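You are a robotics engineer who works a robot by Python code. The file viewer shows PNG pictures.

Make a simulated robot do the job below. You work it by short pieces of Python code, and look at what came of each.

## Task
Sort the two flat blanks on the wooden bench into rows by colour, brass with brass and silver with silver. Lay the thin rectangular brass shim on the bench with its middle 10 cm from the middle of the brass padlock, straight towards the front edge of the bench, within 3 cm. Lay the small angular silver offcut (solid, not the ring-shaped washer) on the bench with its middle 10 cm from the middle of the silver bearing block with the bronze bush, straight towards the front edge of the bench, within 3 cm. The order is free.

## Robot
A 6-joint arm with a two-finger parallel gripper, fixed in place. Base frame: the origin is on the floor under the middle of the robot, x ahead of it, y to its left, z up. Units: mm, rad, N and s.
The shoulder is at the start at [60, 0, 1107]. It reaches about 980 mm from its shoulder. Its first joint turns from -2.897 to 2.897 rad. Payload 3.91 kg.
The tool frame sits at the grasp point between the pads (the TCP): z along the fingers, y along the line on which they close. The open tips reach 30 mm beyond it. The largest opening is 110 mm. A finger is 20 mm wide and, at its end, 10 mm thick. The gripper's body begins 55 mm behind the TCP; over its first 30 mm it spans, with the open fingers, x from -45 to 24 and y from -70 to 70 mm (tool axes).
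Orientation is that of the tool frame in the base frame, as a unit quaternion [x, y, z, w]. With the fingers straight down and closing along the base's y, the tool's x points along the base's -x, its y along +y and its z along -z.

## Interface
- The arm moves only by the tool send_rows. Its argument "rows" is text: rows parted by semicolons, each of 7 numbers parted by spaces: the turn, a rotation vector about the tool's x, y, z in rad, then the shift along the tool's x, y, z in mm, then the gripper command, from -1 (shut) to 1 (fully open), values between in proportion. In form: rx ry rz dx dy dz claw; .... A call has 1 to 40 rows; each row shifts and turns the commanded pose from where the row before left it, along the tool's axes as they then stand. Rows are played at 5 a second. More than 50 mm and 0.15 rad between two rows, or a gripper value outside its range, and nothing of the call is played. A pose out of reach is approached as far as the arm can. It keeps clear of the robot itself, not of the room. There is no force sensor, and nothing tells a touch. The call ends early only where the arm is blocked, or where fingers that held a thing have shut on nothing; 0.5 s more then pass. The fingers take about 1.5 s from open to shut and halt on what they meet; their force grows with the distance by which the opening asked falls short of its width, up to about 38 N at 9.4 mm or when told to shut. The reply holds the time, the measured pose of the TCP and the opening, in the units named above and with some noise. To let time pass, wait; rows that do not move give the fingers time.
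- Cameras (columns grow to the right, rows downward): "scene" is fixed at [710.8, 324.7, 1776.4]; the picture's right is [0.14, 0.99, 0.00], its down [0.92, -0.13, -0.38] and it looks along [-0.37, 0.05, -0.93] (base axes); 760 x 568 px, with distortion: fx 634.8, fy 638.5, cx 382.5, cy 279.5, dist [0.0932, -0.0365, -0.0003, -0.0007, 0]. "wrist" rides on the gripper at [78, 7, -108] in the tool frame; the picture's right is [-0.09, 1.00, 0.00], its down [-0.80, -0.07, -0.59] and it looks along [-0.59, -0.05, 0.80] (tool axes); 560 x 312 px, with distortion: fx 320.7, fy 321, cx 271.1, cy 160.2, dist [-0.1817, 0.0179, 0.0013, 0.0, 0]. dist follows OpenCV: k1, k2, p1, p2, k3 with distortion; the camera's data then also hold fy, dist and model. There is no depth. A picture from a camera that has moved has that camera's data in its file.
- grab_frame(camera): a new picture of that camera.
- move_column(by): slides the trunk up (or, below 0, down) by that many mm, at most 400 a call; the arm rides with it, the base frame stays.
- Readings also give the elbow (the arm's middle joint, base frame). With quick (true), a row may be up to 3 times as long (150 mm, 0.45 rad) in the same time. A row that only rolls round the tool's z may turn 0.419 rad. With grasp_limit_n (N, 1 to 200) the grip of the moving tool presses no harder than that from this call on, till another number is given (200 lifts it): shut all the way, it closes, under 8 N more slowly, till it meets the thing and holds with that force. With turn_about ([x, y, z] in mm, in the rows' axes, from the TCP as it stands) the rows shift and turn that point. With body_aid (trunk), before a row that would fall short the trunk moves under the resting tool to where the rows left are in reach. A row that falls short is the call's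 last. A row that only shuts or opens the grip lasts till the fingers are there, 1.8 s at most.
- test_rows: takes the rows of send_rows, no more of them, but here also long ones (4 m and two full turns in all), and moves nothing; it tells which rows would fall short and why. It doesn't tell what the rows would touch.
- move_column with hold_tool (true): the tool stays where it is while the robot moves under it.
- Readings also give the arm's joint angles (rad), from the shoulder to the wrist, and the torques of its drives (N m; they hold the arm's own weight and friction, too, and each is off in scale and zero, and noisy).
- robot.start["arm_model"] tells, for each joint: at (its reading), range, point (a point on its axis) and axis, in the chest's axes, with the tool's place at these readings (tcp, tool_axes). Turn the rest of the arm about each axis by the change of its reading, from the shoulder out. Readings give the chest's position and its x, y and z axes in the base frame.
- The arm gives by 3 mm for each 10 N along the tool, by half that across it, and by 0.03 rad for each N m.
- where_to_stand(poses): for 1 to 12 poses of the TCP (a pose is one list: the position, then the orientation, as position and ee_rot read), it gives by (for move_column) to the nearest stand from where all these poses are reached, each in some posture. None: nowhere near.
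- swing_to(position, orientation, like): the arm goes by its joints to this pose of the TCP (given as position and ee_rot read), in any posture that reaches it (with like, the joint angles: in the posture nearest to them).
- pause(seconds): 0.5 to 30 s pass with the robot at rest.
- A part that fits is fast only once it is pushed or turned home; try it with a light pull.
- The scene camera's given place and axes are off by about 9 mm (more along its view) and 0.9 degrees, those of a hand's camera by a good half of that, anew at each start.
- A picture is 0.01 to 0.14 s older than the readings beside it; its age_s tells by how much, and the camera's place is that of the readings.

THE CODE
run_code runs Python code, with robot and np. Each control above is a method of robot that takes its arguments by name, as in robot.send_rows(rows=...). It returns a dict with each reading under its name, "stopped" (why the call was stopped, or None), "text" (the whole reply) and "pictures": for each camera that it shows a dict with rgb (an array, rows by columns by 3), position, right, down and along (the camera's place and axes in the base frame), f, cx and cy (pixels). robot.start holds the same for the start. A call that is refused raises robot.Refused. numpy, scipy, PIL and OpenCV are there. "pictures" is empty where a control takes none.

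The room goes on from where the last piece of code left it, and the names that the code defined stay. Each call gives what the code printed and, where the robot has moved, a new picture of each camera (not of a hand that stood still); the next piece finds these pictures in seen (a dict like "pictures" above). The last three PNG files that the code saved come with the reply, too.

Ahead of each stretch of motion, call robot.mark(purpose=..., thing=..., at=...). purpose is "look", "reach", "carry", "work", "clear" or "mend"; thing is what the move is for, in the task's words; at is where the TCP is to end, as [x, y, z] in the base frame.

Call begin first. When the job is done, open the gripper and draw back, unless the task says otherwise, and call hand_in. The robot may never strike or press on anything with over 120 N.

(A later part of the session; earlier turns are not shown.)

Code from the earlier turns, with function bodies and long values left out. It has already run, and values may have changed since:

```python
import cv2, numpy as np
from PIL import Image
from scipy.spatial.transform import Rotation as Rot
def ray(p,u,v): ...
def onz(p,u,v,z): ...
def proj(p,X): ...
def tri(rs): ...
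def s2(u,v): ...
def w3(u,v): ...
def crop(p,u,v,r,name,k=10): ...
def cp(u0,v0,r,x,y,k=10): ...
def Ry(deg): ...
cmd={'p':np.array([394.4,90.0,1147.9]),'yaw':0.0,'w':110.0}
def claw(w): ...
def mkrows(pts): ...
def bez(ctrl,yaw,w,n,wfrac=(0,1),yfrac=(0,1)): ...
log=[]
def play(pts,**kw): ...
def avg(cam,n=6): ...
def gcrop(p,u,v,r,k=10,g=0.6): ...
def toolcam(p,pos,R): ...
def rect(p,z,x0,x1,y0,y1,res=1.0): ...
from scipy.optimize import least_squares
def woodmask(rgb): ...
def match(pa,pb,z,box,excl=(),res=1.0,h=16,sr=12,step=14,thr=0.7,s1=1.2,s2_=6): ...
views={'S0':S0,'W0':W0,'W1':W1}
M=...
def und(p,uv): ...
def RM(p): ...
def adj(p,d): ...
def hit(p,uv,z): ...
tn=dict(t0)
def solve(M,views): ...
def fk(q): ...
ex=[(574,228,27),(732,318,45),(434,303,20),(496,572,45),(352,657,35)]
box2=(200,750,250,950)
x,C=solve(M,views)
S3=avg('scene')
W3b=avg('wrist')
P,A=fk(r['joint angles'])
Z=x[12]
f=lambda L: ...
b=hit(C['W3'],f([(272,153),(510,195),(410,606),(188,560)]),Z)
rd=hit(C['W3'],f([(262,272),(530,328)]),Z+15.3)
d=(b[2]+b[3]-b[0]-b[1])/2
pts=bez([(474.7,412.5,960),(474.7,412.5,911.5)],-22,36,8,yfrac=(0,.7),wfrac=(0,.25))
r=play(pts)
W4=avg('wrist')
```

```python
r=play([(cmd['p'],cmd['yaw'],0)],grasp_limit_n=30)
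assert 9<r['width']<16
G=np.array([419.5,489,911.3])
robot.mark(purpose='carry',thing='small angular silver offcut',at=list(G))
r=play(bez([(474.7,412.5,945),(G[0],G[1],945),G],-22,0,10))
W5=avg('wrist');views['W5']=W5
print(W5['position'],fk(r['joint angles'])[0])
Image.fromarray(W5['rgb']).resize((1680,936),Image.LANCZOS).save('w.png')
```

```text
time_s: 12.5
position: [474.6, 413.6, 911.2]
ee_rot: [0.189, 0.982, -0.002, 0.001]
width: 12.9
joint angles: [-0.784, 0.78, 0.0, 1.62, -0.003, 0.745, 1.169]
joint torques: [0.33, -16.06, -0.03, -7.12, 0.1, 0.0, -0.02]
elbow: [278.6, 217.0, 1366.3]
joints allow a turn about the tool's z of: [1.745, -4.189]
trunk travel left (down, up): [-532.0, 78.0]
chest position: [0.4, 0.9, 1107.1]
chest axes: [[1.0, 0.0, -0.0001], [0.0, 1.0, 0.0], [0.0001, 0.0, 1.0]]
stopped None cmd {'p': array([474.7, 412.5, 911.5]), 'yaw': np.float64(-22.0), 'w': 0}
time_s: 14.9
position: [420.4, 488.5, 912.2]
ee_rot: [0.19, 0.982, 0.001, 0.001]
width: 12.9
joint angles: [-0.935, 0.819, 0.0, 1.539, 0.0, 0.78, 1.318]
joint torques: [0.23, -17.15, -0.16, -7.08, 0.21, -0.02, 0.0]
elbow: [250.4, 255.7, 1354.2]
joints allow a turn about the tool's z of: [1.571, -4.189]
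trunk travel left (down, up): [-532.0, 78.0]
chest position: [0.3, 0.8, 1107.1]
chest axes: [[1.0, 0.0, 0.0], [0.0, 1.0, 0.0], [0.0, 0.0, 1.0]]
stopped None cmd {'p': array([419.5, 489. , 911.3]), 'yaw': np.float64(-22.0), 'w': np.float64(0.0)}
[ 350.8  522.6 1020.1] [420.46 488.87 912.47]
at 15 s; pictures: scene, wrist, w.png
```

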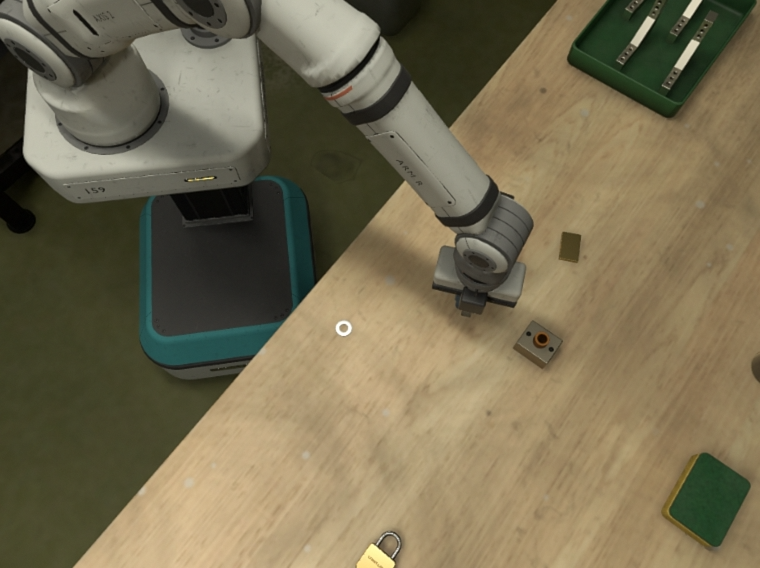

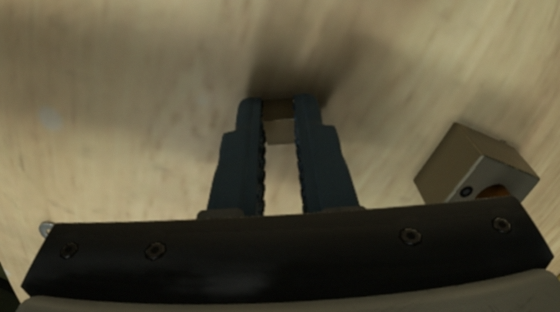

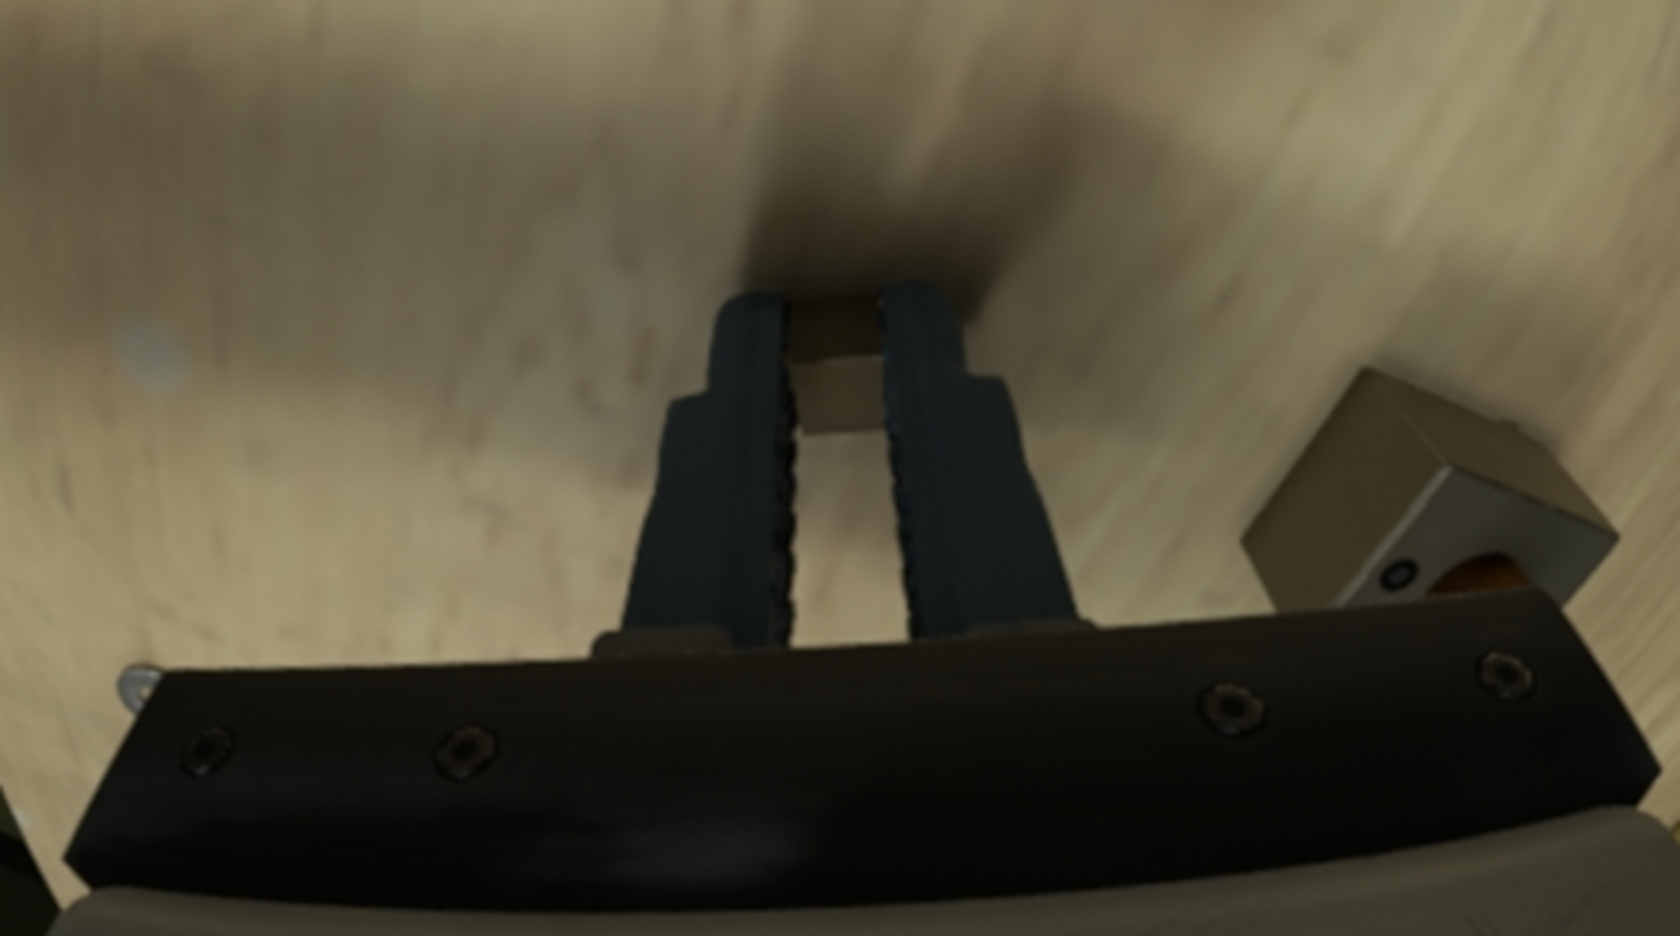

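```python
c4=adj(W4,x[:6]);c5=adj(W5,x[:6])
ex2=ex+[(520,590,60)]
M[('W4','S0')]=match(c4,C['S0'],Z,box2,ex2+[(480,410,28)],step=10,sr=6)
M[('W4','W3')]=match(c4,C['W3'],Z,box2,ex2+[(480,410,28)],step=10,sr=6)
M[('W5','S0')]=match(c5,C['S0'],Z,box2,ex2+[(425,488,28)],step=10,sr=6)
M[('W5','W3')]=match(c5,C['W3'],Z,box2,ex2+[(425,488,28),(480,410,28)],step=10,sr=6)
print({k:len(v) for k,v in M.items()})
x,C=solve(M,views);Z=x[12]
tc=adj(tn,x[:6])
def tipworld(c,pt=(0,0,30)): return c['position']+RM(c)@np.linalg.inv(RM(tc))@(np.array(pt)-tc['position'])
for k in C:
    if k[0]=='W': print(k,tipworld(C[k])-[0,0,Z])
```

```text
{('W0', 'S0'): 416, ('W1', 'S0'): 357, ('W1', 'W0'): 227, ('W2', 'S0'): 152, ('W2', 'W1'): 144, ('W3', 'S0'): 306, ('W4', 'S0'): 76, ('W4', 'W3'): 58, ('W5', 'S0'): 71, ('W5', 'W3'): 0}
wrist [-3.97  0.91  9.1 ] [-0.33  0.39 -0.27] scene [-1.74  2.47 19.42] [-0.7  -0.05 -0.03] Z 878.5114871290868 0.7311002120353413 finger [9.37 0.58] rms 0.5060105426239817
per view [('W0', array([ 0.32, -1.6 ,  1.3 ]), array([-0.27,  1.94,  0.21])), ('W1', array([-0.3 , -0.07, -0.56]), array([-0.43, -0.98,  0.87])), ('W2', array([-0.52,  0.68,  0.24]), array([1.18, 0.31, 0.5 ])), ('W3', array([0.65, 0.14, 0.25]), array([ 0.02, -0.09, -1.58])), ('W4', array([ 0.18,  0.23, -0.54]), array([-0.6 ,  0.39, -0.26])), ('W5', array([-0.43, -0.13, -0.3 ]), array([ 0.05, -1.06, -0.29]))]
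cam in tool [  72.03    2.2  -101.73] [array([ 0.04, -0.22]), array([-0.07, -0.08]), array([-0.14, -0.14]), array([-0.09, -0.11]), array([-0.07, -0.1 ]), array([0.15, 0.21]), array([-0.08,  0.47]), array([0.3 , 0.05])]
W0 [394.39  90.07 238.26]
W1 [563.95 226.17  57.68]
W2 [572.5  224.78   1.54]
W3 [471.29 413.88  77.76]
W4 [474.45 412.43   3.53]
W5 [420.24 487.53   3.25]
at 15 s; pictures: none, as the robot has not moved
```

```python
uy=Ry(-22).apply([0,1,0]);p0=cmd['p'].copy()
path=[(-23,5.5),(-18,8.5),(-13.4,12),(-11.4,14.5),(-9.4,16.5),(-7,18),(-4.35,19),(-1.8,19.4),(0.8,19.5),(4.2,19.5),(7,19.5)]
pts=[(p0,-22,38)]+[(np.r_[(p0+uy*(a+26))[:2],908.3+h],-22,38) for a,h in path]
robot.mark(purpose='mend',thing='small angular silver offcut',at=list(pts[-1][0]))
r=play(pts)
W6=avg('wrist')
print(tipworld(adj(W6,x[:6]))-[0,0,Z])
Image.fromarray(W6['rgb']).resize((1680,936),Image.LANCZOS).save('w.png')
```

```text
time_s: 18.1
position: [432.9, 519.5, 929.2]
ee_rot: [0.19, 0.982, 0.0, 0.001]
width: 38.1
joint angles: [-0.949, 0.862, 0.0, 1.395, 0.0, 0.883, 1.332]
joint torques: [-0.01, -17.66, -0.17, -8.05, 0.05, -0.06, 0.05]
elbow: [253.2, 267.9, 1338.8]
joints allow a turn about the tool's z of: [1.571, -4.363]
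trunk travel left (down, up): [-532.0, 78.0]
chest position: [0.5, 1.0, 1107.1]
chest axes: [[1.0, 0.0, -0.0002], [0.0, 1.0, -0.0002], [0.0002, 0.0002, 1.0]]
stopped None cmd {'p': array([431.86, 519.6 , 927.8 ]), 'yaw': -22, 'w': 38}
[432.14 520.13  18.81]
at 18 s; pictures: scene, wrist, w.png
```

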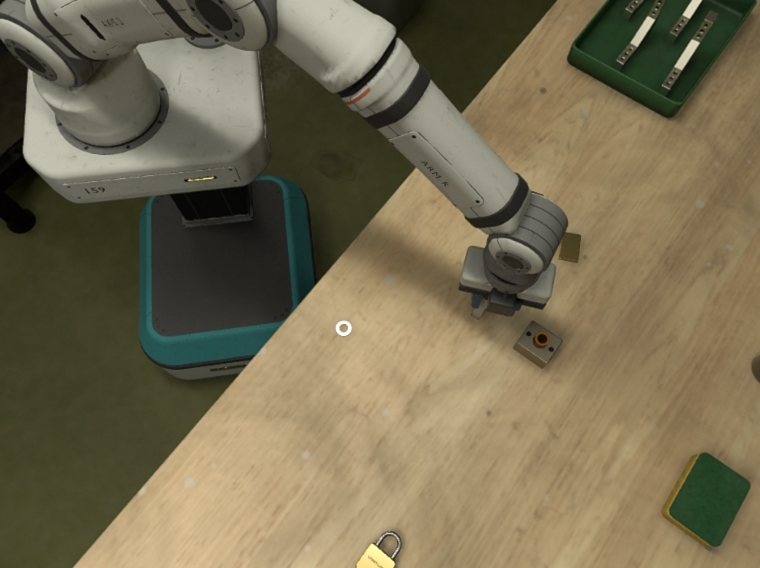

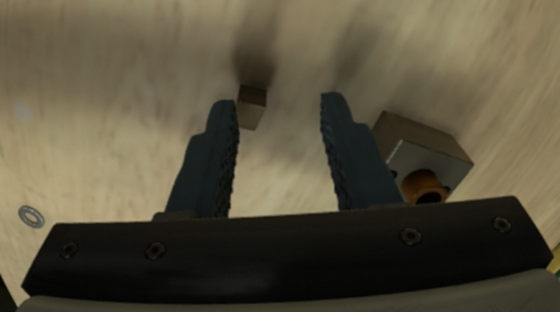

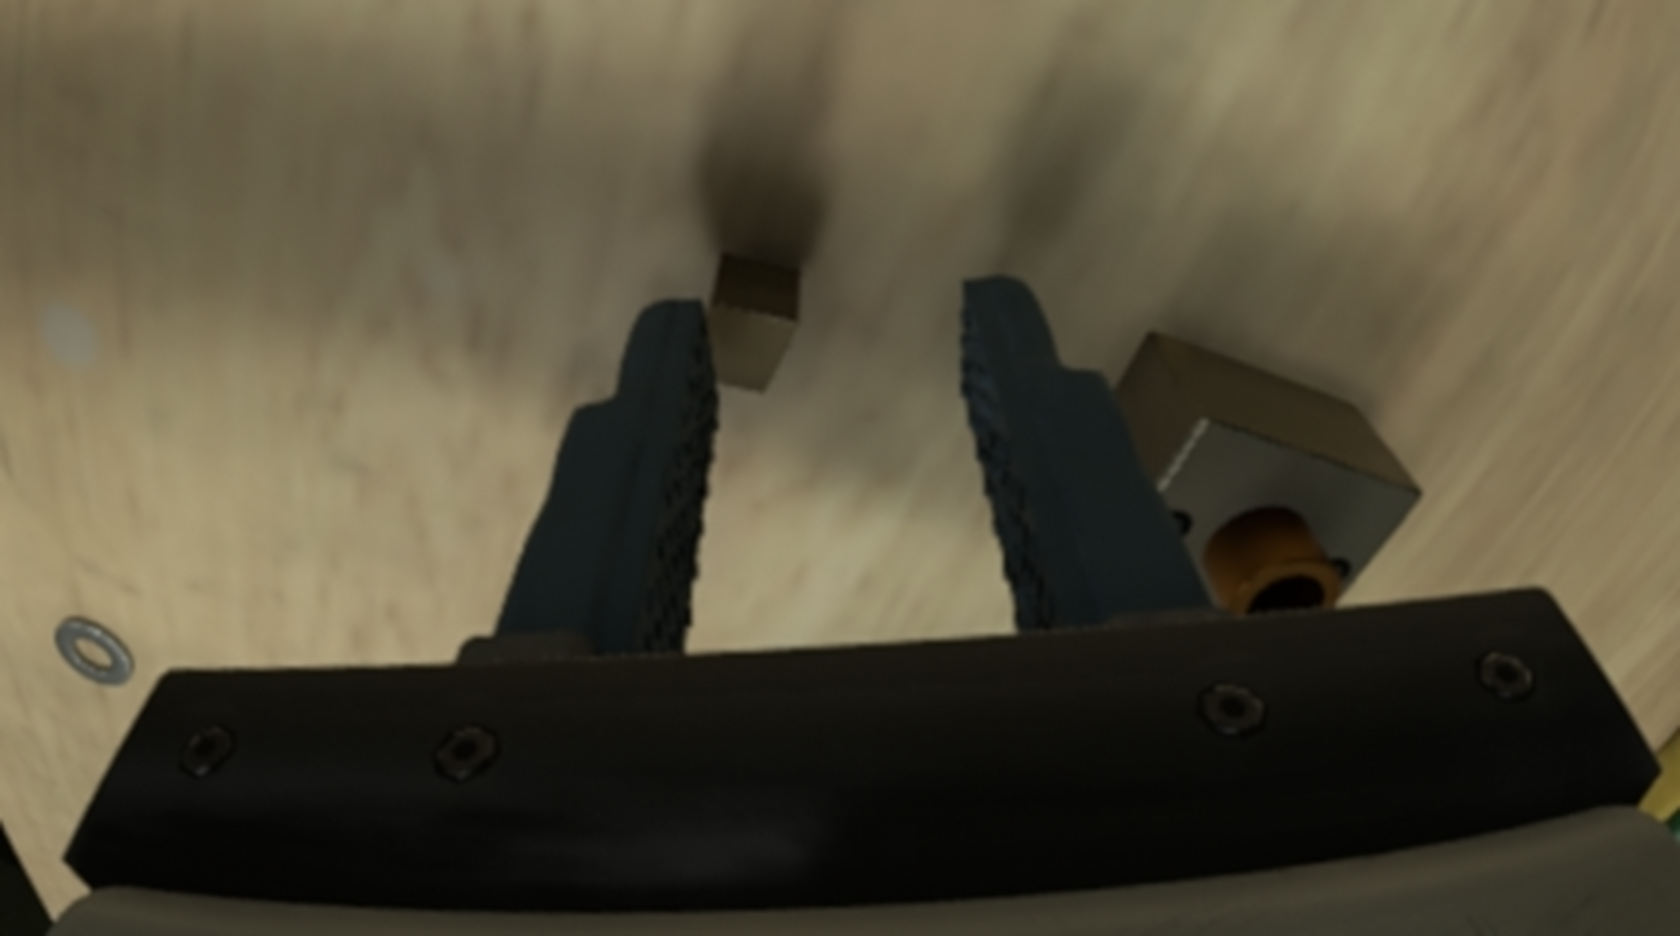

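```python
views['W6']=W6
M[('W6','S0')]=match(adj(W6,x[:6]),C['S0'],Z,box2,ex2+[(432,506,28)],step=10,sr=6)
x,C=solve(M,views);Z=x[12];tc=adj(tn,x[:6])
print(tipworld(C['W6'])-[0,0,Z])
b=hit(C['W6'],[w3(722,251),w3(800,265),w3(765,392)],Z);print(b)
rd=hit(C['W6'],[w3(711,302),w3(798,320)],Z+19.6);print(rd)
d=b[2]-b[1];print(np.linalg.norm(d),np.degrees(np.arctan2(d[1],d[0])))
ud=d/np.linalg.norm(d);print((b[0]+b[1])/2+ud*8.1)
Image.fromarray(gcrop(W6,250,107,35,12,0.6)).save('c.png')
# width of the rail and housing, from the wrist picture
for uv in[(165,672),(1545,588),(62,858),(1660,770)]:
    o,dd=ray(tc,*w3(*uv));print(uv,o+dd*(-55-o[2])/dd[2],o+dd*(24-o[0])/dd[0])
```

```text
wrist [-3.93  0.95  9.11] [-0.31  0.38 -0.26] scene [-1.41  2.71 18.65] [-0.69 -0.05 -0.01] Z 878.1438995744498 0.7220824760323098 finger [9.37 0.58] rms 0.4982441006555458
per view [('W0', array([ 0.22, -1.74,  1.12]), array([-0.56,  1.97,  0.3 ])), ('W1', array([-0.28, -0.13, -0.42]), array([-0.65, -0.95,  0.95])), ('W2', array([-0.51,  0.59,  0.43]), array([1.05, 0.33, 0.58])), ('W3', array([0.92, 0.03, 0.31]), array([-0.08, -0.07, -1.46])), ('W4', array([ 0.42,  0.03, -0.45]), array([-0.49,  0.54, -0.15])), ('W5', array([-0.15, -0.39, -0.26]), array([ 0.23, -0.84, -0.18])), ('W6', array([-0.55,  1.14, -0.38]), array([ 0.42, -0.42, -0.4 ]))]
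cam in tool [  71.99    2.23 -101.75] [array([ 0.04, -0.19]), array([-0.06, -0.06]), array([-0.15, -0.16]), array([-0.08, -0.13]), array([-0.07, -0.09]), array([0.15, 0.22]), array([-0.09,  0.46]), array([0.3 , 0.04])]
[432.43 519.28  20.13]
[[417.82 505.53 878.14]
 [426.09 516.11 878.14]
 [445.81 498.83 878.14]]
[[417.66 505.4  897.74]
 [426.37 515.78 897.74]]
26.217500696207598 -41.24322608521134
[428.05 505.48 878.14]
(165, 672) [ 22.31 -54.45 -55.  ] [ 24.   -52.53 -56.59]
(1545, 588) [ 22.35  54.9  -55.  ] [ 24.    53.15 -56.55]
(62, 858) [ -9.49 -91.17 -55.  ] [ 24.   -52.78 -74.21]
(1660, 770) [ -9.51  88.58 -55.  ] [ 24.    53.08 -74.22]
at 18 s; pictures: c.png
```

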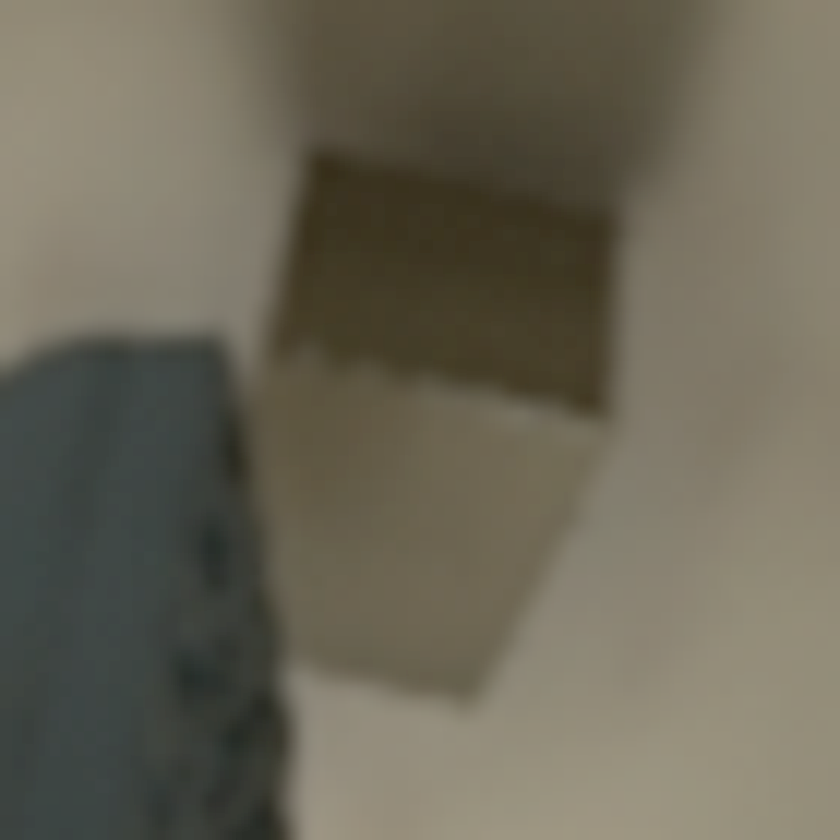

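```python
yaw=-39.5
pts=bez([(425.3,508.0,921.8)],yaw,38,4)
n=8;us=np.arange(n+1)/n;al=-np.radians(45)*(us*us*(3-2*us))
piv='; '.join(f"{al[i+1]-al[i]:.5f} 0 0 "+' '.join(f'{v:.3f}' for v in Rot.from_rotvec([al[i],0,0]).inv().apply(np.array([0,8,-0.3])*(al[i+1]-al[i])/al[-1]))+' -1' for i in range(n))
print(piv)
t=robot.test_rows(rows=mkrows(pts)+'; 0 0 0 0 -25 8 -1; -0.785 0 0 0 0 0 -1; 0 0 0 0 -15 -15 -1')['text'];print(t)
assert 'every row is in reach' in t
robot.mark(purpose='mend',thing='small angular silver offcut',at=[425.3,508.0,921.8])
r=play(pts+[(pts[-1][0],yaw,0)],grasp_limit_n=20)
assert 9<r['width']<16
Rt=Ry(yaw)*Rot.from_rotvec([al[-1],0,0]);ta=np.array([0,-6.7,43.5])
pe=cmd['p']+Ry(yaw).apply(ta+[0,8,-0.3])-Rt.apply(ta)
robot.mark(purpose='mend',thing='small angular silver offcut',at=list(pe))
r=robot.send_rows(rows=piv,turn_about=list(ta));print(r['text'],pe,Rt.as_quat())
W7=avg('wrist');S7=avg('scene')
Image.fromarray(W7['rgb']).resize((1680,936),Image.LANCZOS).save('w.png')
Image.fromarray(gcrop(S7,470,305,45,10,0.8)).save('c.png')
c7=adj(W7,x[:6]);print([tipworld(c7,q)-[0,0,Z] for q in[(0,-16.7,30),(0,-6.7,43.5),(0,6.7,30)]])
```

```text
-0.03375 0 0 0.000 0.344 -0.013 -1; -0.08897 0 0 0.000 0.907 -0.003 -1; -0.12579 0 0 0.000 1.277 0.109 -1; -0.14419 0 0 0.000 1.437 0.308 -1; -0.14419 0 0 0.000 1.378 0.511 -1; -0.12579 0 0 0.000 1.126 0.614 -1; -0.08897 0 0 0.000 0.735 0.531 -1; -0.03375 0 0 0.000 0.260 0.225 -1
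would fall short: row 6, 7 (row 6: the arm can't take that pose from this posture; short by 0.0 mm and 0.279 rad; another posture of the arm reaches the last pose; with body_aid the robot looks for a place from which the rows are in reach)
Traceback (most recent call last):
  File "code19", line 8, in <module>
    assert 'every row is in reach' in t
           ^^^^^^^^^^^^^^^^^^^^^^^^^^^^
AssertionError
at 18 s; pictures: scene, wrist
```

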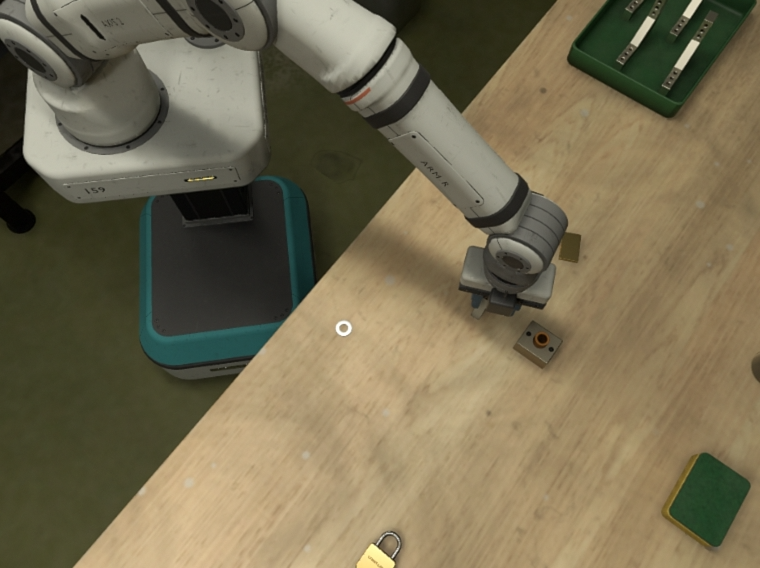

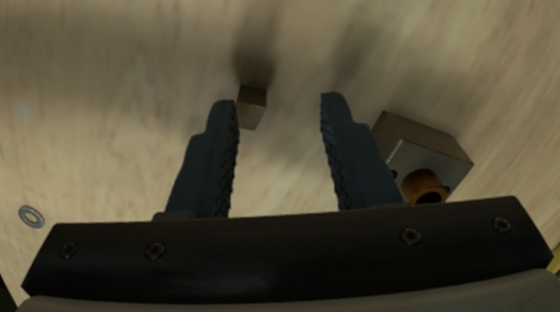

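```python
def ik(p,R,q0):
    idx=[0,1,3,4,5,6]
    def f(v):
        q=np.zeros(7);q[idx]=v;P,A=fk(q)
        return np.r_[P-p,200*(Rot.from_matrix(A.T).inv()*R).as_rotvec()]
    s=least_squares(f,np.array(q0)[idx]);q=np.zeros(7);q[idx]=s.x;return q
q0=log[-1]['joint angles']
ta=np.array([0,-6.7,43.5]);pv=np.array([425.3,508,921.8])+Ry(-39.5).apply(ta)
for ye in(-20,0,15,30):
    q=q0;print(ye)
    for u in np.linspace(0,1,9):
        R=Ry(-39.5+(ye+39.5)*u)*Rot.from_rotvec([-np.radians(42)*u,0,0]);q=ik(pv-R.apply(ta),R,q);print('  ',q)
```

```text
-20
   [-0.95  0.84  0.    1.46 -0.    0.84  1.64]
   [-0.95  0.8   0.    1.55 -0.    0.7   1.6 ]
   [-0.95  0.76  0.    1.64  0.01  0.56  1.55]
   [-0.94  0.73  0.    1.73  0.05  0.41  1.46]
   [-0.93  0.7   0.    1.81  0.16  0.27  1.3 ]
   [-0.92  0.68  0.    1.88  0.55  0.15  0.86]
   [-0.9   0.68  0.    1.94  1.7   0.12 -0.33]
   [-0.88  0.68  0.    2.    2.28  0.24 -0.97]
   [-0.85  0.69  0.    2.04  2.43  0.38 -1.17]
0
   [-0.95  0.84  0.    1.46 -0.    0.84  1.64]
   [-0.95  0.8   0.    1.55  0.    0.7   1.55]
   [-0.94  0.76  0.    1.64  0.04  0.56  1.43]
   [-0.93  0.73  0.    1.73  0.14  0.42  1.24]
   [-0.91  0.71  0.    1.8   0.38  0.31  0.91]
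   [-0.88  0.69  0.    1.86  0.84  0.25  0.35]
   [-0.84  0.69  0.    1.9   1.34  0.29 -0.25]
   [-0.8   0.71  0.    1.93  1.62  0.39 -0.63]
   [-0.76  0.73  0.    1.94  1.72  0.51 -0.84]
15
   [-0.95  0.84  0.    1.46 -0.    0.84  1.64]
   [-0.95  0.8   0.    1.55  0.01  0.7   1.51]
   [-0.94  0.76  0.    1.64  0.06  0.56  1.34]
   [-0.92  0.73  0.    1.72  0.2   0.44  1.08]
   [-0.89  0.71  0.    1.78  0.48  0.36  0.67]
   [-0.85  0.71  0.    1.83  0.87  0.35  0.15]
   [-0.8   0.72  0.    1.85  1.17  0.41 -0.28]
   [-0.76  0.74  0.    1.85  1.32  0.53 -0.56]
   [-0.71  0.78  0.    1.82  1.35  0.67 -0.72]
30
   [-0.95  0.84  0.    1.46 -0.    0.84  1.64]
   [-0.95  0.8   0.    1.55  0.01  0.7   1.47]
   [-0.93  0.76  0.    1.64  0.08  0.57  1.25]
   [-0.91  0.73  0.    1.71  0.26  0.46  0.92]
   [-0.87  0.72  0.    1.76  0.55  0.41  0.47]
   [-0.83  0.73  0.    1.79  0.85  0.44  0.01]
   [-0.78  0.75  0.    1.78  1.03  0.54 -0.33]
   [-0.73  0.79  0.    1.74  1.09  0.68 -0.55]
   [-0.69  0.84  0.    1.67  1.09  0.84 -0.68]
at 18 s; pictures: none, as the robot has not moved
```

```python
yaw=-39.5
pts=bez([(425.3,508.0,921.8)],yaw,38,4)
def ss(u): u=np.clip(u,0,1);return u*u*(3-2*u)
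def rowsR(p,R,L):
    out=[]
    for q,Rq,w in L:
        out.append(' '.join(f'{v:.5f}' for v in (R.inv()*Rq).as_rotvec())+' '+' '.join(f'{v:.3f}' for v in R.inv().apply(np.array(q)-p))+f' {claw(w):.4f}');p=np.array(q);R=Rq
    return '; '.join(out)
n=14
L=[(pv+np.array([-0.4,6,0.3])*ss(k/n),Ry(yaw+49.5*ss(k/n/.8))*Rot.from_rotvec([-np.radians(44)*ss(k/n),0,0]),0) for k in range(1,n+1)]
LT=[(q-R.apply(ta),R,w) for q,R,w in L]
print([round((L[i][1].inv()*L[i+1][1]).magnitude(),3) for i in range(n-1)])
q=q0
for a,R,w in LT: q=ik(a,R,q);print(q)
dl=-Ry(10).apply([0,1,0])
t=robot.test_rows(rows=mkrows(pts)+'; '+rowsR(pts[-1][0],Ry(yaw),LT+[(LT[-1][0]+dl*20,LT[-1][1],0)]))['text'];print(t)
assert 'every row is in reach' in t
robot.mark(purpose='mend',thing='small angular silver offcut',at=[425.3,508.0,921.8])
r=play(pts+[(pts[-1][0],yaw,0)],grasp_limit_n=20)
assert 9<r['width']<16
robot.mark(purpose='mend',thing='small angular silver offcut',at=list(LT[-1][0]))
r=robot.send_rows(rows=rowsR(pv,Ry(yaw),L),turn_about=list(ta));print(r['text'],LT[-1][0],LT[-1][1].as_quat())
pc,Rc=LT[-1][0],LT[-1][1]
W7=avg('wrist');S7=avg('scene')
Image.fromarray(W7['rgb']).resize((1680,936),Image.LANCZOS).save('w.png')
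Image.fromarray(gcrop(S7,470,305,45,10,0.8)).save('c.png')
c7=adj(W7,x[:6]);print([tipworld(c7,q)-[0,0,Z] for q in[(0,-16.7,30),(0,-6.7,43.5),(0,6.7,30)]])
```

```text
[0.062, 0.093, 0.117, 0.132, 0.139, 0.139, 0.131, 0.115, 0.093, 0.067, 0.048, 0.031, 0.011]
[-0.95  0.84  0.    1.47 -0.    0.82  1.62]
[-0.95  0.82  0.    1.5   0.    0.78  1.56]
[-0.95  0.8   0.    1.55  0.01  0.7   1.47]
[-0.94  0.77  0.    1.61  0.05  0.61  1.34]
[-0.92  0.75  0.    1.67  0.14  0.51  1.14]
[-0.9   0.73  0.    1.72  0.32  0.43  0.84]
[-0.87  0.72  0.    1.77  0.59  0.39  0.45]
[-0.84  0.72  0.    1.8   0.88  0.4   0.05]
[-0.8   0.73  0.    1.81  1.1   0.45 -0.26]
[-0.77  0.74  0.    1.82  1.24  0.52 -0.48]
[-0.75  0.76  0.    1.84  1.35  0.57 -0.62]
[-0.73  0.76  0.    1.85  1.44  0.6  -0.72]
[-0.72  0.77  0.    1.86  1.5   0.63 -0.78]
[-0.72  0.77  0.    1.86  1.51  0.64 -0.8 ]
every row is in reach
time_s: 20.7
position: [425.9, 507.4, 921.9]
ee_rot: [0.339, 0.941, 0.001, 0.0]
width: 13.2
joint angles: [-0.948, 0.843, 0.0, 1.456, 0.0, 0.843, 1.639]
joint torques: [0.11, -16.97, -0.29, -8.09, 0.09, 0.09, 0.0]
elbow: [249.8, 263.5, 1346.1]
joints allow a turn about the tool's z of: [1.222, -4.538]
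trunk travel left (down, up): [-532.0, 78.0]
chest position: [0.4, 0.9, 1107.1]
chest axes: [[1.0, 0.0, -0.0001], [0.0, 1.0, 0.0], [0.0001, 0.0, 1.0]]
stopped None cmd {'p': array([425.3, 508. , 921.8]), 'yaw': -39.5, 'w': 0}
time_s: 23.8
position: [424.7, 483.9, 914.9]
ee_rot: [-0.082, 0.924, 0.372, -0.031]
width: 13.1
joint angles: [-0.723, 0.77, 0.0, 1.862, 1.517, 0.632, -0.801]
joint torques: [0.38, -15.61, -0.5, -6.11, 0.49, 0.92, 0.04]
elbow: [290.5, 200.8, 1371.9]
joints allow a turn about the tool's z of: [3.665, -2.094]
trunk travel left (down, up): [-532.0, 78.0]
chest position: [0.6, 0.8, 1107.1]
chest axes: [[1.0, 0.0, -0.0002], [0.0, 1.0, 0.0], [0.0002, 0.0, 1.0]] [425.05 483.82 914.55] [-0.08  0.92  0.37 -0.03]
[array([421.79, 492.22,   3.12]), array([418.91, 508.54,   0.36]), array([418.81, 508.78,  19.38])]
at 24 s; pictures: scene, wrist, w.png, c.png
```

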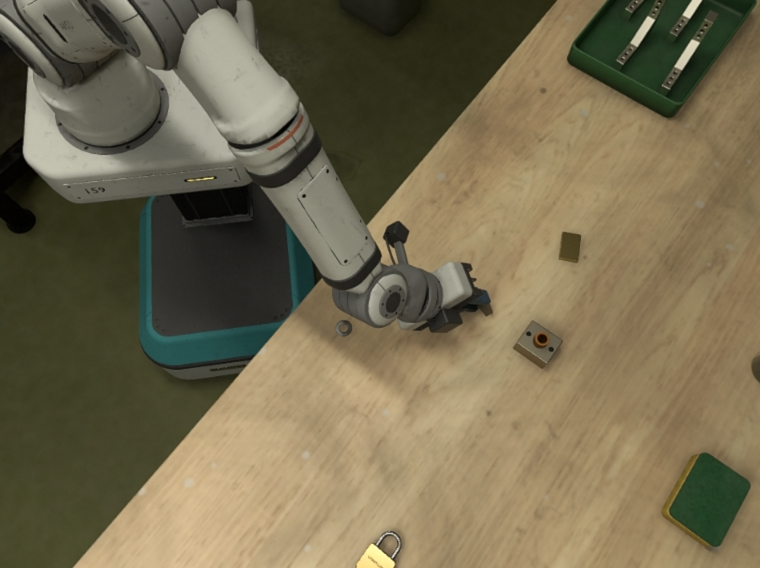

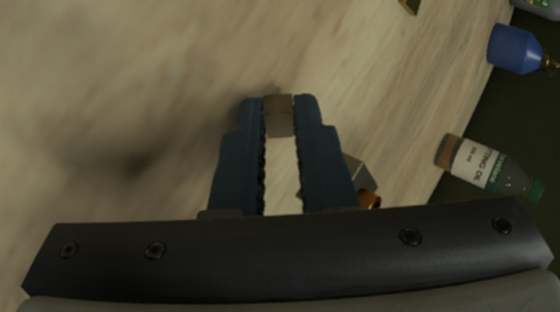

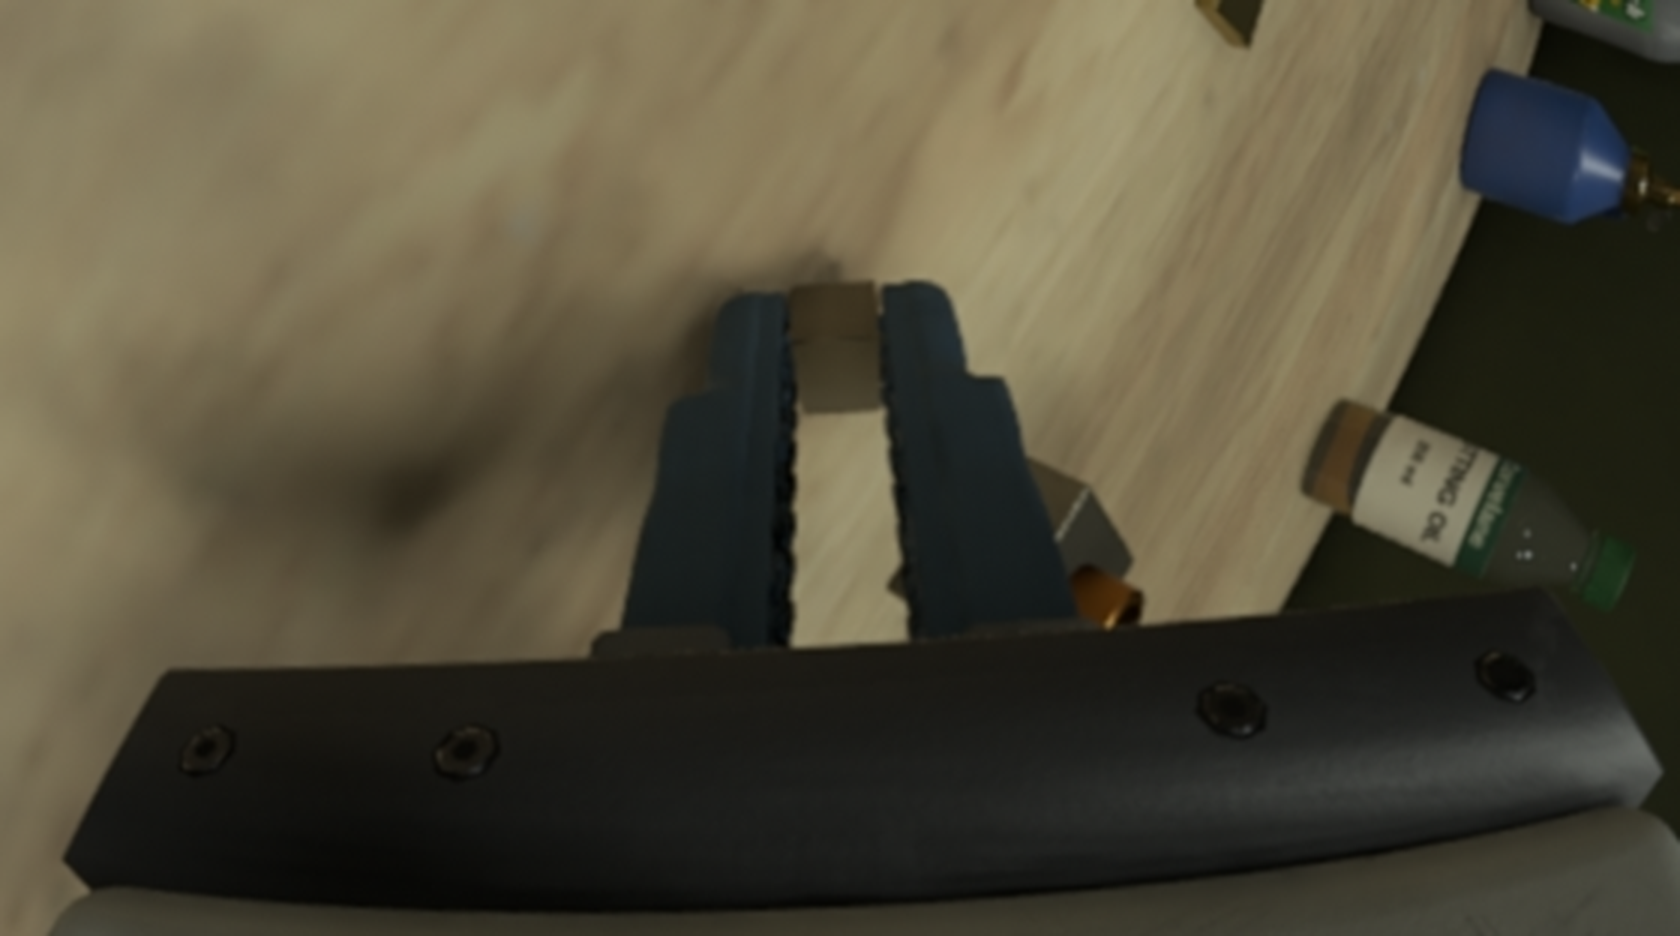

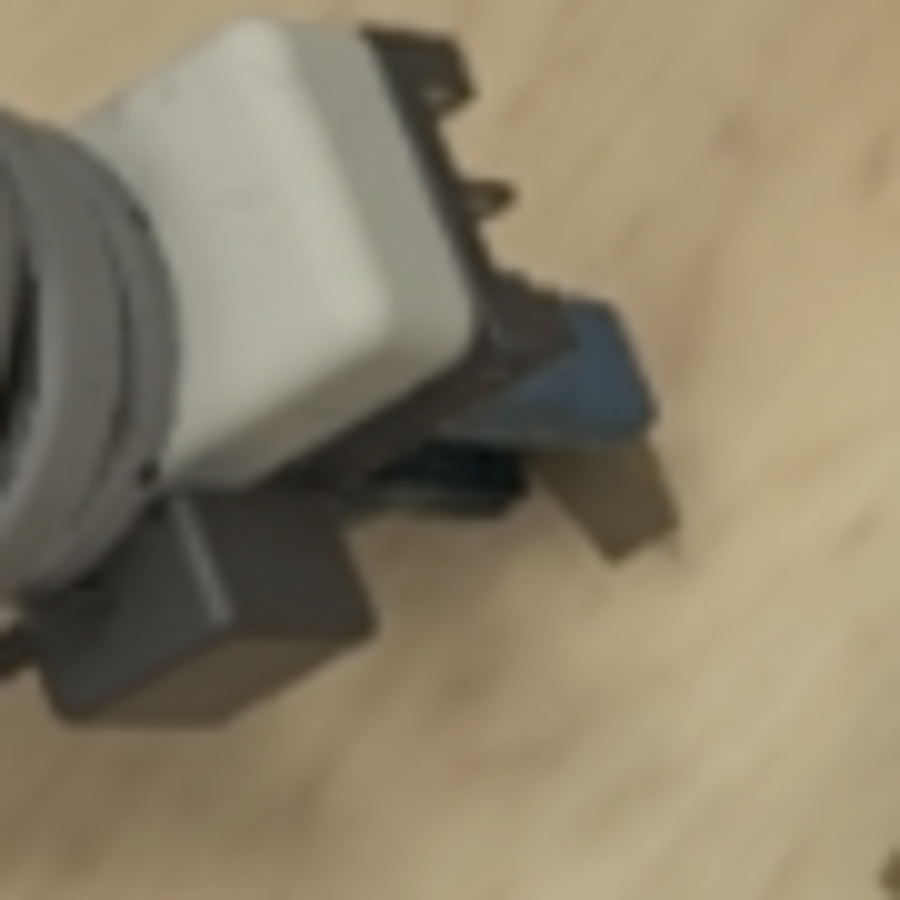

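```python
L2=[(pc,Rc,18)]+[(pc+dl*s+[0,0,h],Rc,18) for s,h in[(1.5,0),(4,0),(7,0),(10,0),(13,0.5),(15,1.5)]]
robot.mark(purpose='mend',thing='small angular silver offcut',at=list(L2[-1][0]))
r=robot.send_rows(rows=rowsR(pc,Rc,L2));print(r['text']);pc=L2[-1][0]
W8=avg('wrist');S8=avg('scene')
Image.fromarray(W8['rgb']).resize((1680,936),Image.LANCZOS).save('w.png')
Image.fromarray(gcrop(S8,470,305,45,10,0.8)).save('c.png')
```

```text
time_s: 25.8
position: [426.8, 468.9, 916.7]
ee_rot: [-0.082, 0.924, 0.372, -0.031]
width: 17.9
joint angles: [-0.7, 0.757, 0.0, 1.89, 1.517, 0.642, -0.827]
joint torques: [0.02, -15.77, -0.24, -6.31, 0.42, 0.92, 0.12]
elbow: [294.2, 194.4, 1372.3]
joints allow a turn about the tool's z of: [3.84, -2.094]
trunk travel left (down, up): [-532.0, 78.0]
chest position: [0.4, 0.8, 1107.1]
chest axes: [[1.0, 0.0, -0.0001], [0.0, 1.0, 0.0], [0.0001, 0.0, 1.0]]
at 26 s; pictures: scene, wrist, w.png, c.png
```

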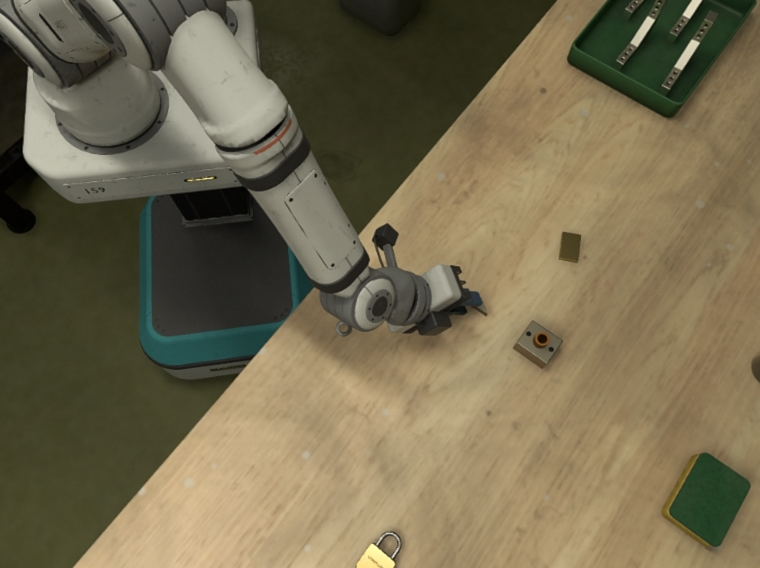

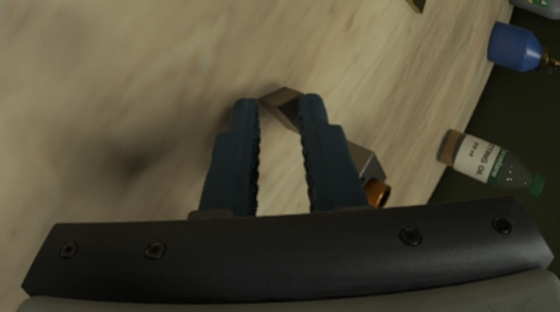

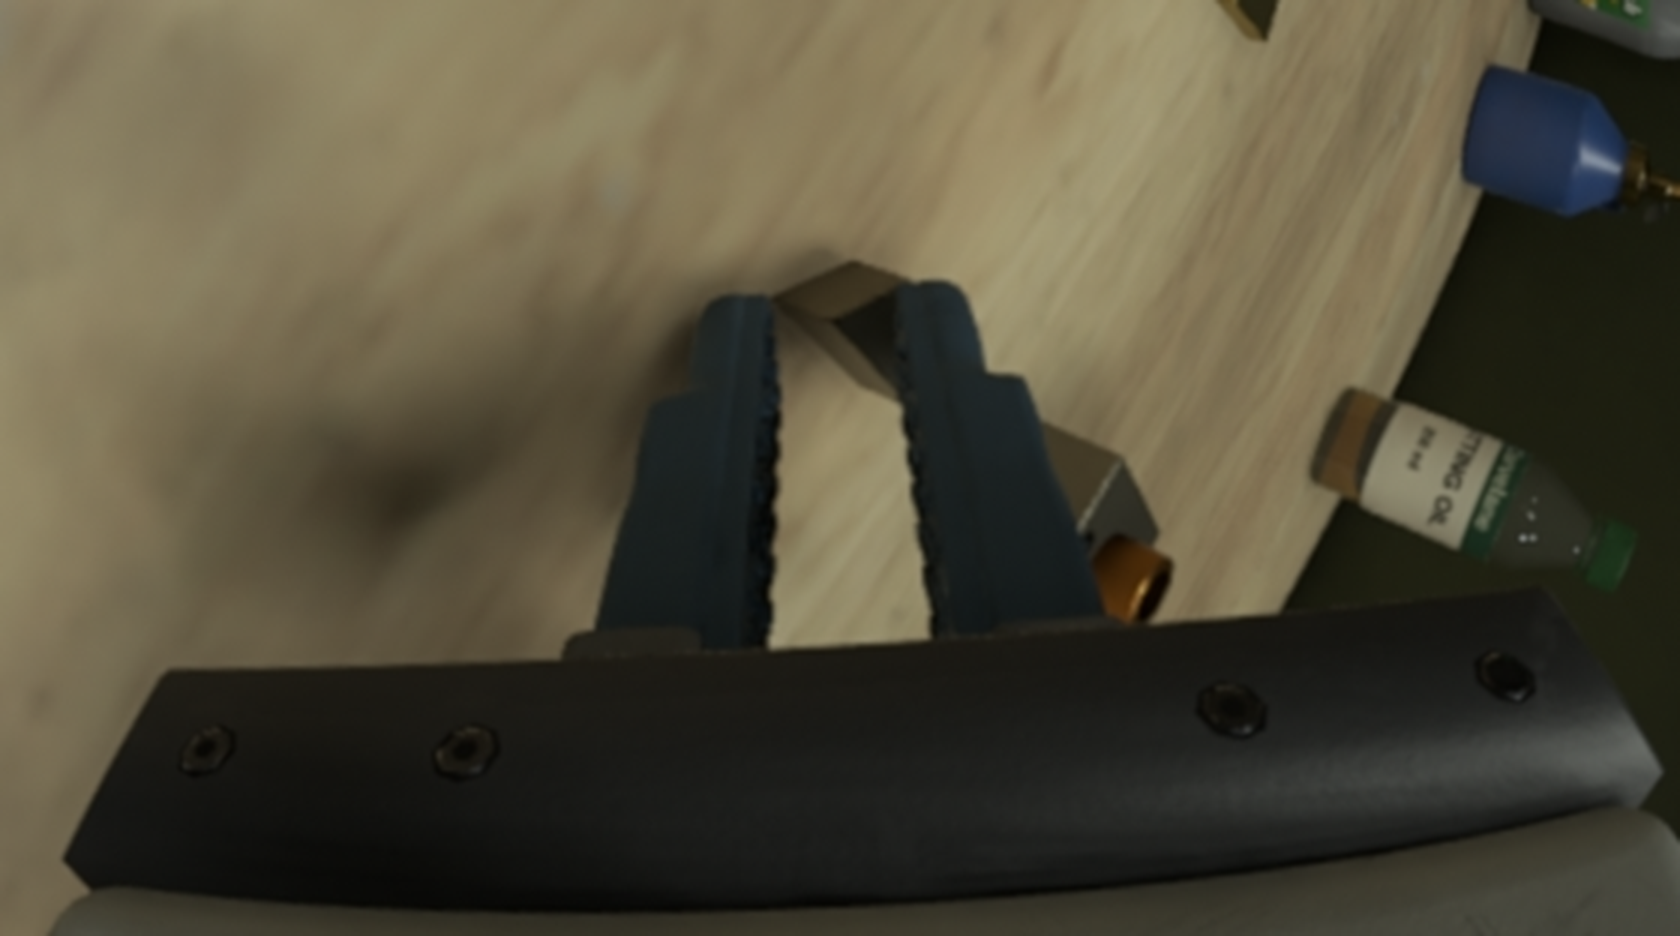

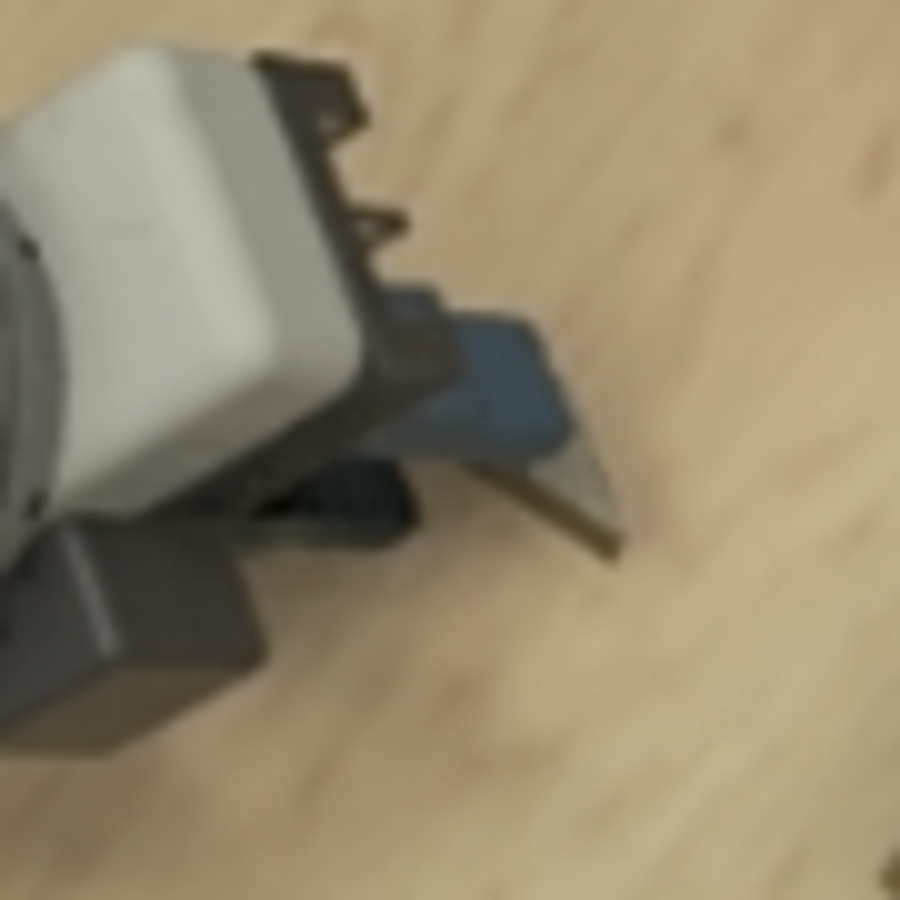

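```python
shp=[cp(570,247,25,a,b) for a,b in[(175,97),(362,128),(332,388),(142,355)]]
Q=hit(C['S0'],shp,Z+6);qc=Q.mean(0);print(Q,qc)
cmd.update(p=pc.copy(),yaw=10,w=18)
n=16
H=np.array([qc[0],qc[1],950])
pts=bez([pc+dl*30+[0,0,50],(pc[0]-5,pc[1]+20,990),(H[0]+8,H[1]-20,1000),H],-20,46,n)
L=[(p[0],Ry(10-30*ss((k/n-.35)/.6))*Rot.from_rotvec([-np.radians(44)*(1-ss((k/n-.08)/.75)),0,0]),18+28*np.clip((k/n-.25)/.4,0,1)) for k,p in enumerate(pts,1)]
q=r['joint angles']
for a,R,w in L: q=ik(a,R,q);print(q,a+R.apply([0,-w/2,30])-[0,0,Z])
rows=rowsR(pc,Rc,L);t=robot.test_rows(rows=rows)['text'];print(t);assert 'every row' in t
robot.mark(purpose='reach',thing='thin rectangular brass shim',at=[qc[0],qc[1],909.5])
r=robot.send_rows(rows=rows);print(r['text']);cmd.update(p=H,yaw=-20,w=46)
W9=avg('wrist');S9=avg('scene');views['W9']=W9
M[('W9','S0')]=match(adj(W9,x[:6]),C['S0'],Z,box2,ex2+[(428,500,30)],step=10,sr=8)
print(len(M[('W9','S0')]))
x,C=solve(M,views);Z=x[12];tc=adj(tn,x[:6]);print(tipworld(C['W9'])-[0,0,Z],fk(r['joint angles'])[0])
Image.fromarray(W9['rgb']).resize((1680,936),Image.LANCZOS).save('w.png')
Image.fromarray(gcrop(W9,278,95,55,9,0.7)).save('c.png')
```

```text
[[327.39 648.85 884.14]
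 [336.29 675.15 884.14]
 [376.95 660.48 884.14]
 [367.95 634.18 884.14]] [352.15 654.66 884.14]
[-0.69  0.75  0.    1.89  1.51  0.65 -0.82] [425.41 481.76  12.59]
[-0.69  0.73  0.    1.9   1.48  0.65 -0.79] [426.01 478.12  19.93]
[-0.7   0.7   0.    1.9   1.39  0.62 -0.69] [426.28 474.72  31.93]
[-0.72  0.66  0.    1.88  1.25  0.59 -0.53] [424.28 478.16  46.52]
[-0.77  0.65  0.    1.83  1.05  0.56 -0.29] [419.65 488.45  56.66]
[-0.83  0.65  0.    1.76  0.81  0.56 -0.01] [413.38 502.88  63.19]
[-0.89  0.66  0.    1.68  0.56  0.58  0.3 ] [406.09 519.18  67.4 ]
[-0.95  0.69  0.    1.59  0.34  0.64  0.6 ] [397.8  536.28  69.97]
[-1.01  0.74  0.    1.48  0.18  0.74  0.86] [388.54 553.5   71.14]
[-1.05  0.8   0.    1.36  0.08  0.86  1.06] [378.57 570.32  70.86]
[-1.09  0.87  0.    1.23  0.03  0.97  1.21] [368.56 587.49  68.98]
[-1.12  0.93  0.    1.11  0.01  1.07  1.33] [359.46 603.82  64.98]
[-1.13  0.99  0.    1.03  0.    1.13  1.41] [352.07 617.45  58.71]
[-1.14  1.02  0.    0.99 -0.    1.14  1.47] [347.14 627.09  50.99]
[-1.15  1.04  0.    0.97 -0.    1.14  1.5 ] [344.78 631.85  44.46]
[-1.15  1.04  0.    0.96 -0.    1.14  1.5 ] [344.28 633.05  41.86]
every row is in reach
time_s: 29.3
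position: [351.4, 654.0, 949.3]
ee_rot: [0.175, 0.985, -0.002, 0.001]
width: 47.1
joint angles: [-1.152, 1.045, 0.0, 0.958, -0.005, 1.141, 1.504]
joint torques: [-0.04, -19.95, -0.2, -9.75, 0.13, -0.06, -0.04]
elbow: [206.0, 332.7, 1271.0]
joints allow a turn about the tool's z of: [1.396, -4.363]
trunk travel left (down, up): [-532.0, 78.0]
chest position: [0.4, 0.9, 1107.1]
chest axes: [[1.0, 0.0, -0.0001], [0.0, 1.0, -0.0001], [0.0001, 0.0001, 1.0]]
228
wrist [-3.93  0.96  9.08] [-0.31  0.38 -0.28] scene [-0.9   2.76 18.19] [-0.68 -0.08 -0.03] Z 877.8632755376242 0.7178491021111864 finger [9.37 0.58] rms 0.49523313642441397
per view [('W0', array([ 0.07, -1.78,  1.08]), array([-0.66,  2.11,  0.3 ])), ('W1', array([-0.26, -0.19, -0.28]), array([-0.68, -0.78,  0.94])), ('W2', array([-0.48,  0.52,  0.61]), array([1.07, 0.49, 0.58])), ('W3', array([ 1.05, -0.13,  0.35]), array([ 0.03,  0.07, -1.43])), ('W4', array([ 0.51, -0.19, -0.4 ]), array([-0.26,  0.66, -0.13])), ('W5', array([-0.08, -0.67, -0.23]), array([ 0.43, -0.71, -0.15])), ('W6', array([-0.45,  0.83, -0.37]), array([ 0.46, -0.28, -0.34])), ('W9', array([-0.11,  1.55, -0.33]), array([-0.43, -0.85, -0.33]))]
cam in tool [  72.      2.23 -101.78] [array([ 0.05, -0.24]), array([-0.06, -0.1 ]), array([-0.15, -0.12]), array([-0.09, -0.09]), array([-0.07, -0.11]), array([0.14, 0.2 ]), array([-0.07,  0.48]), array([0.3 , 0.06])]
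[352.33 653.73  41.06] [352.34 654.7  949.75]
at 29 s; pictures: scene, wrist, w.png, c.png
```

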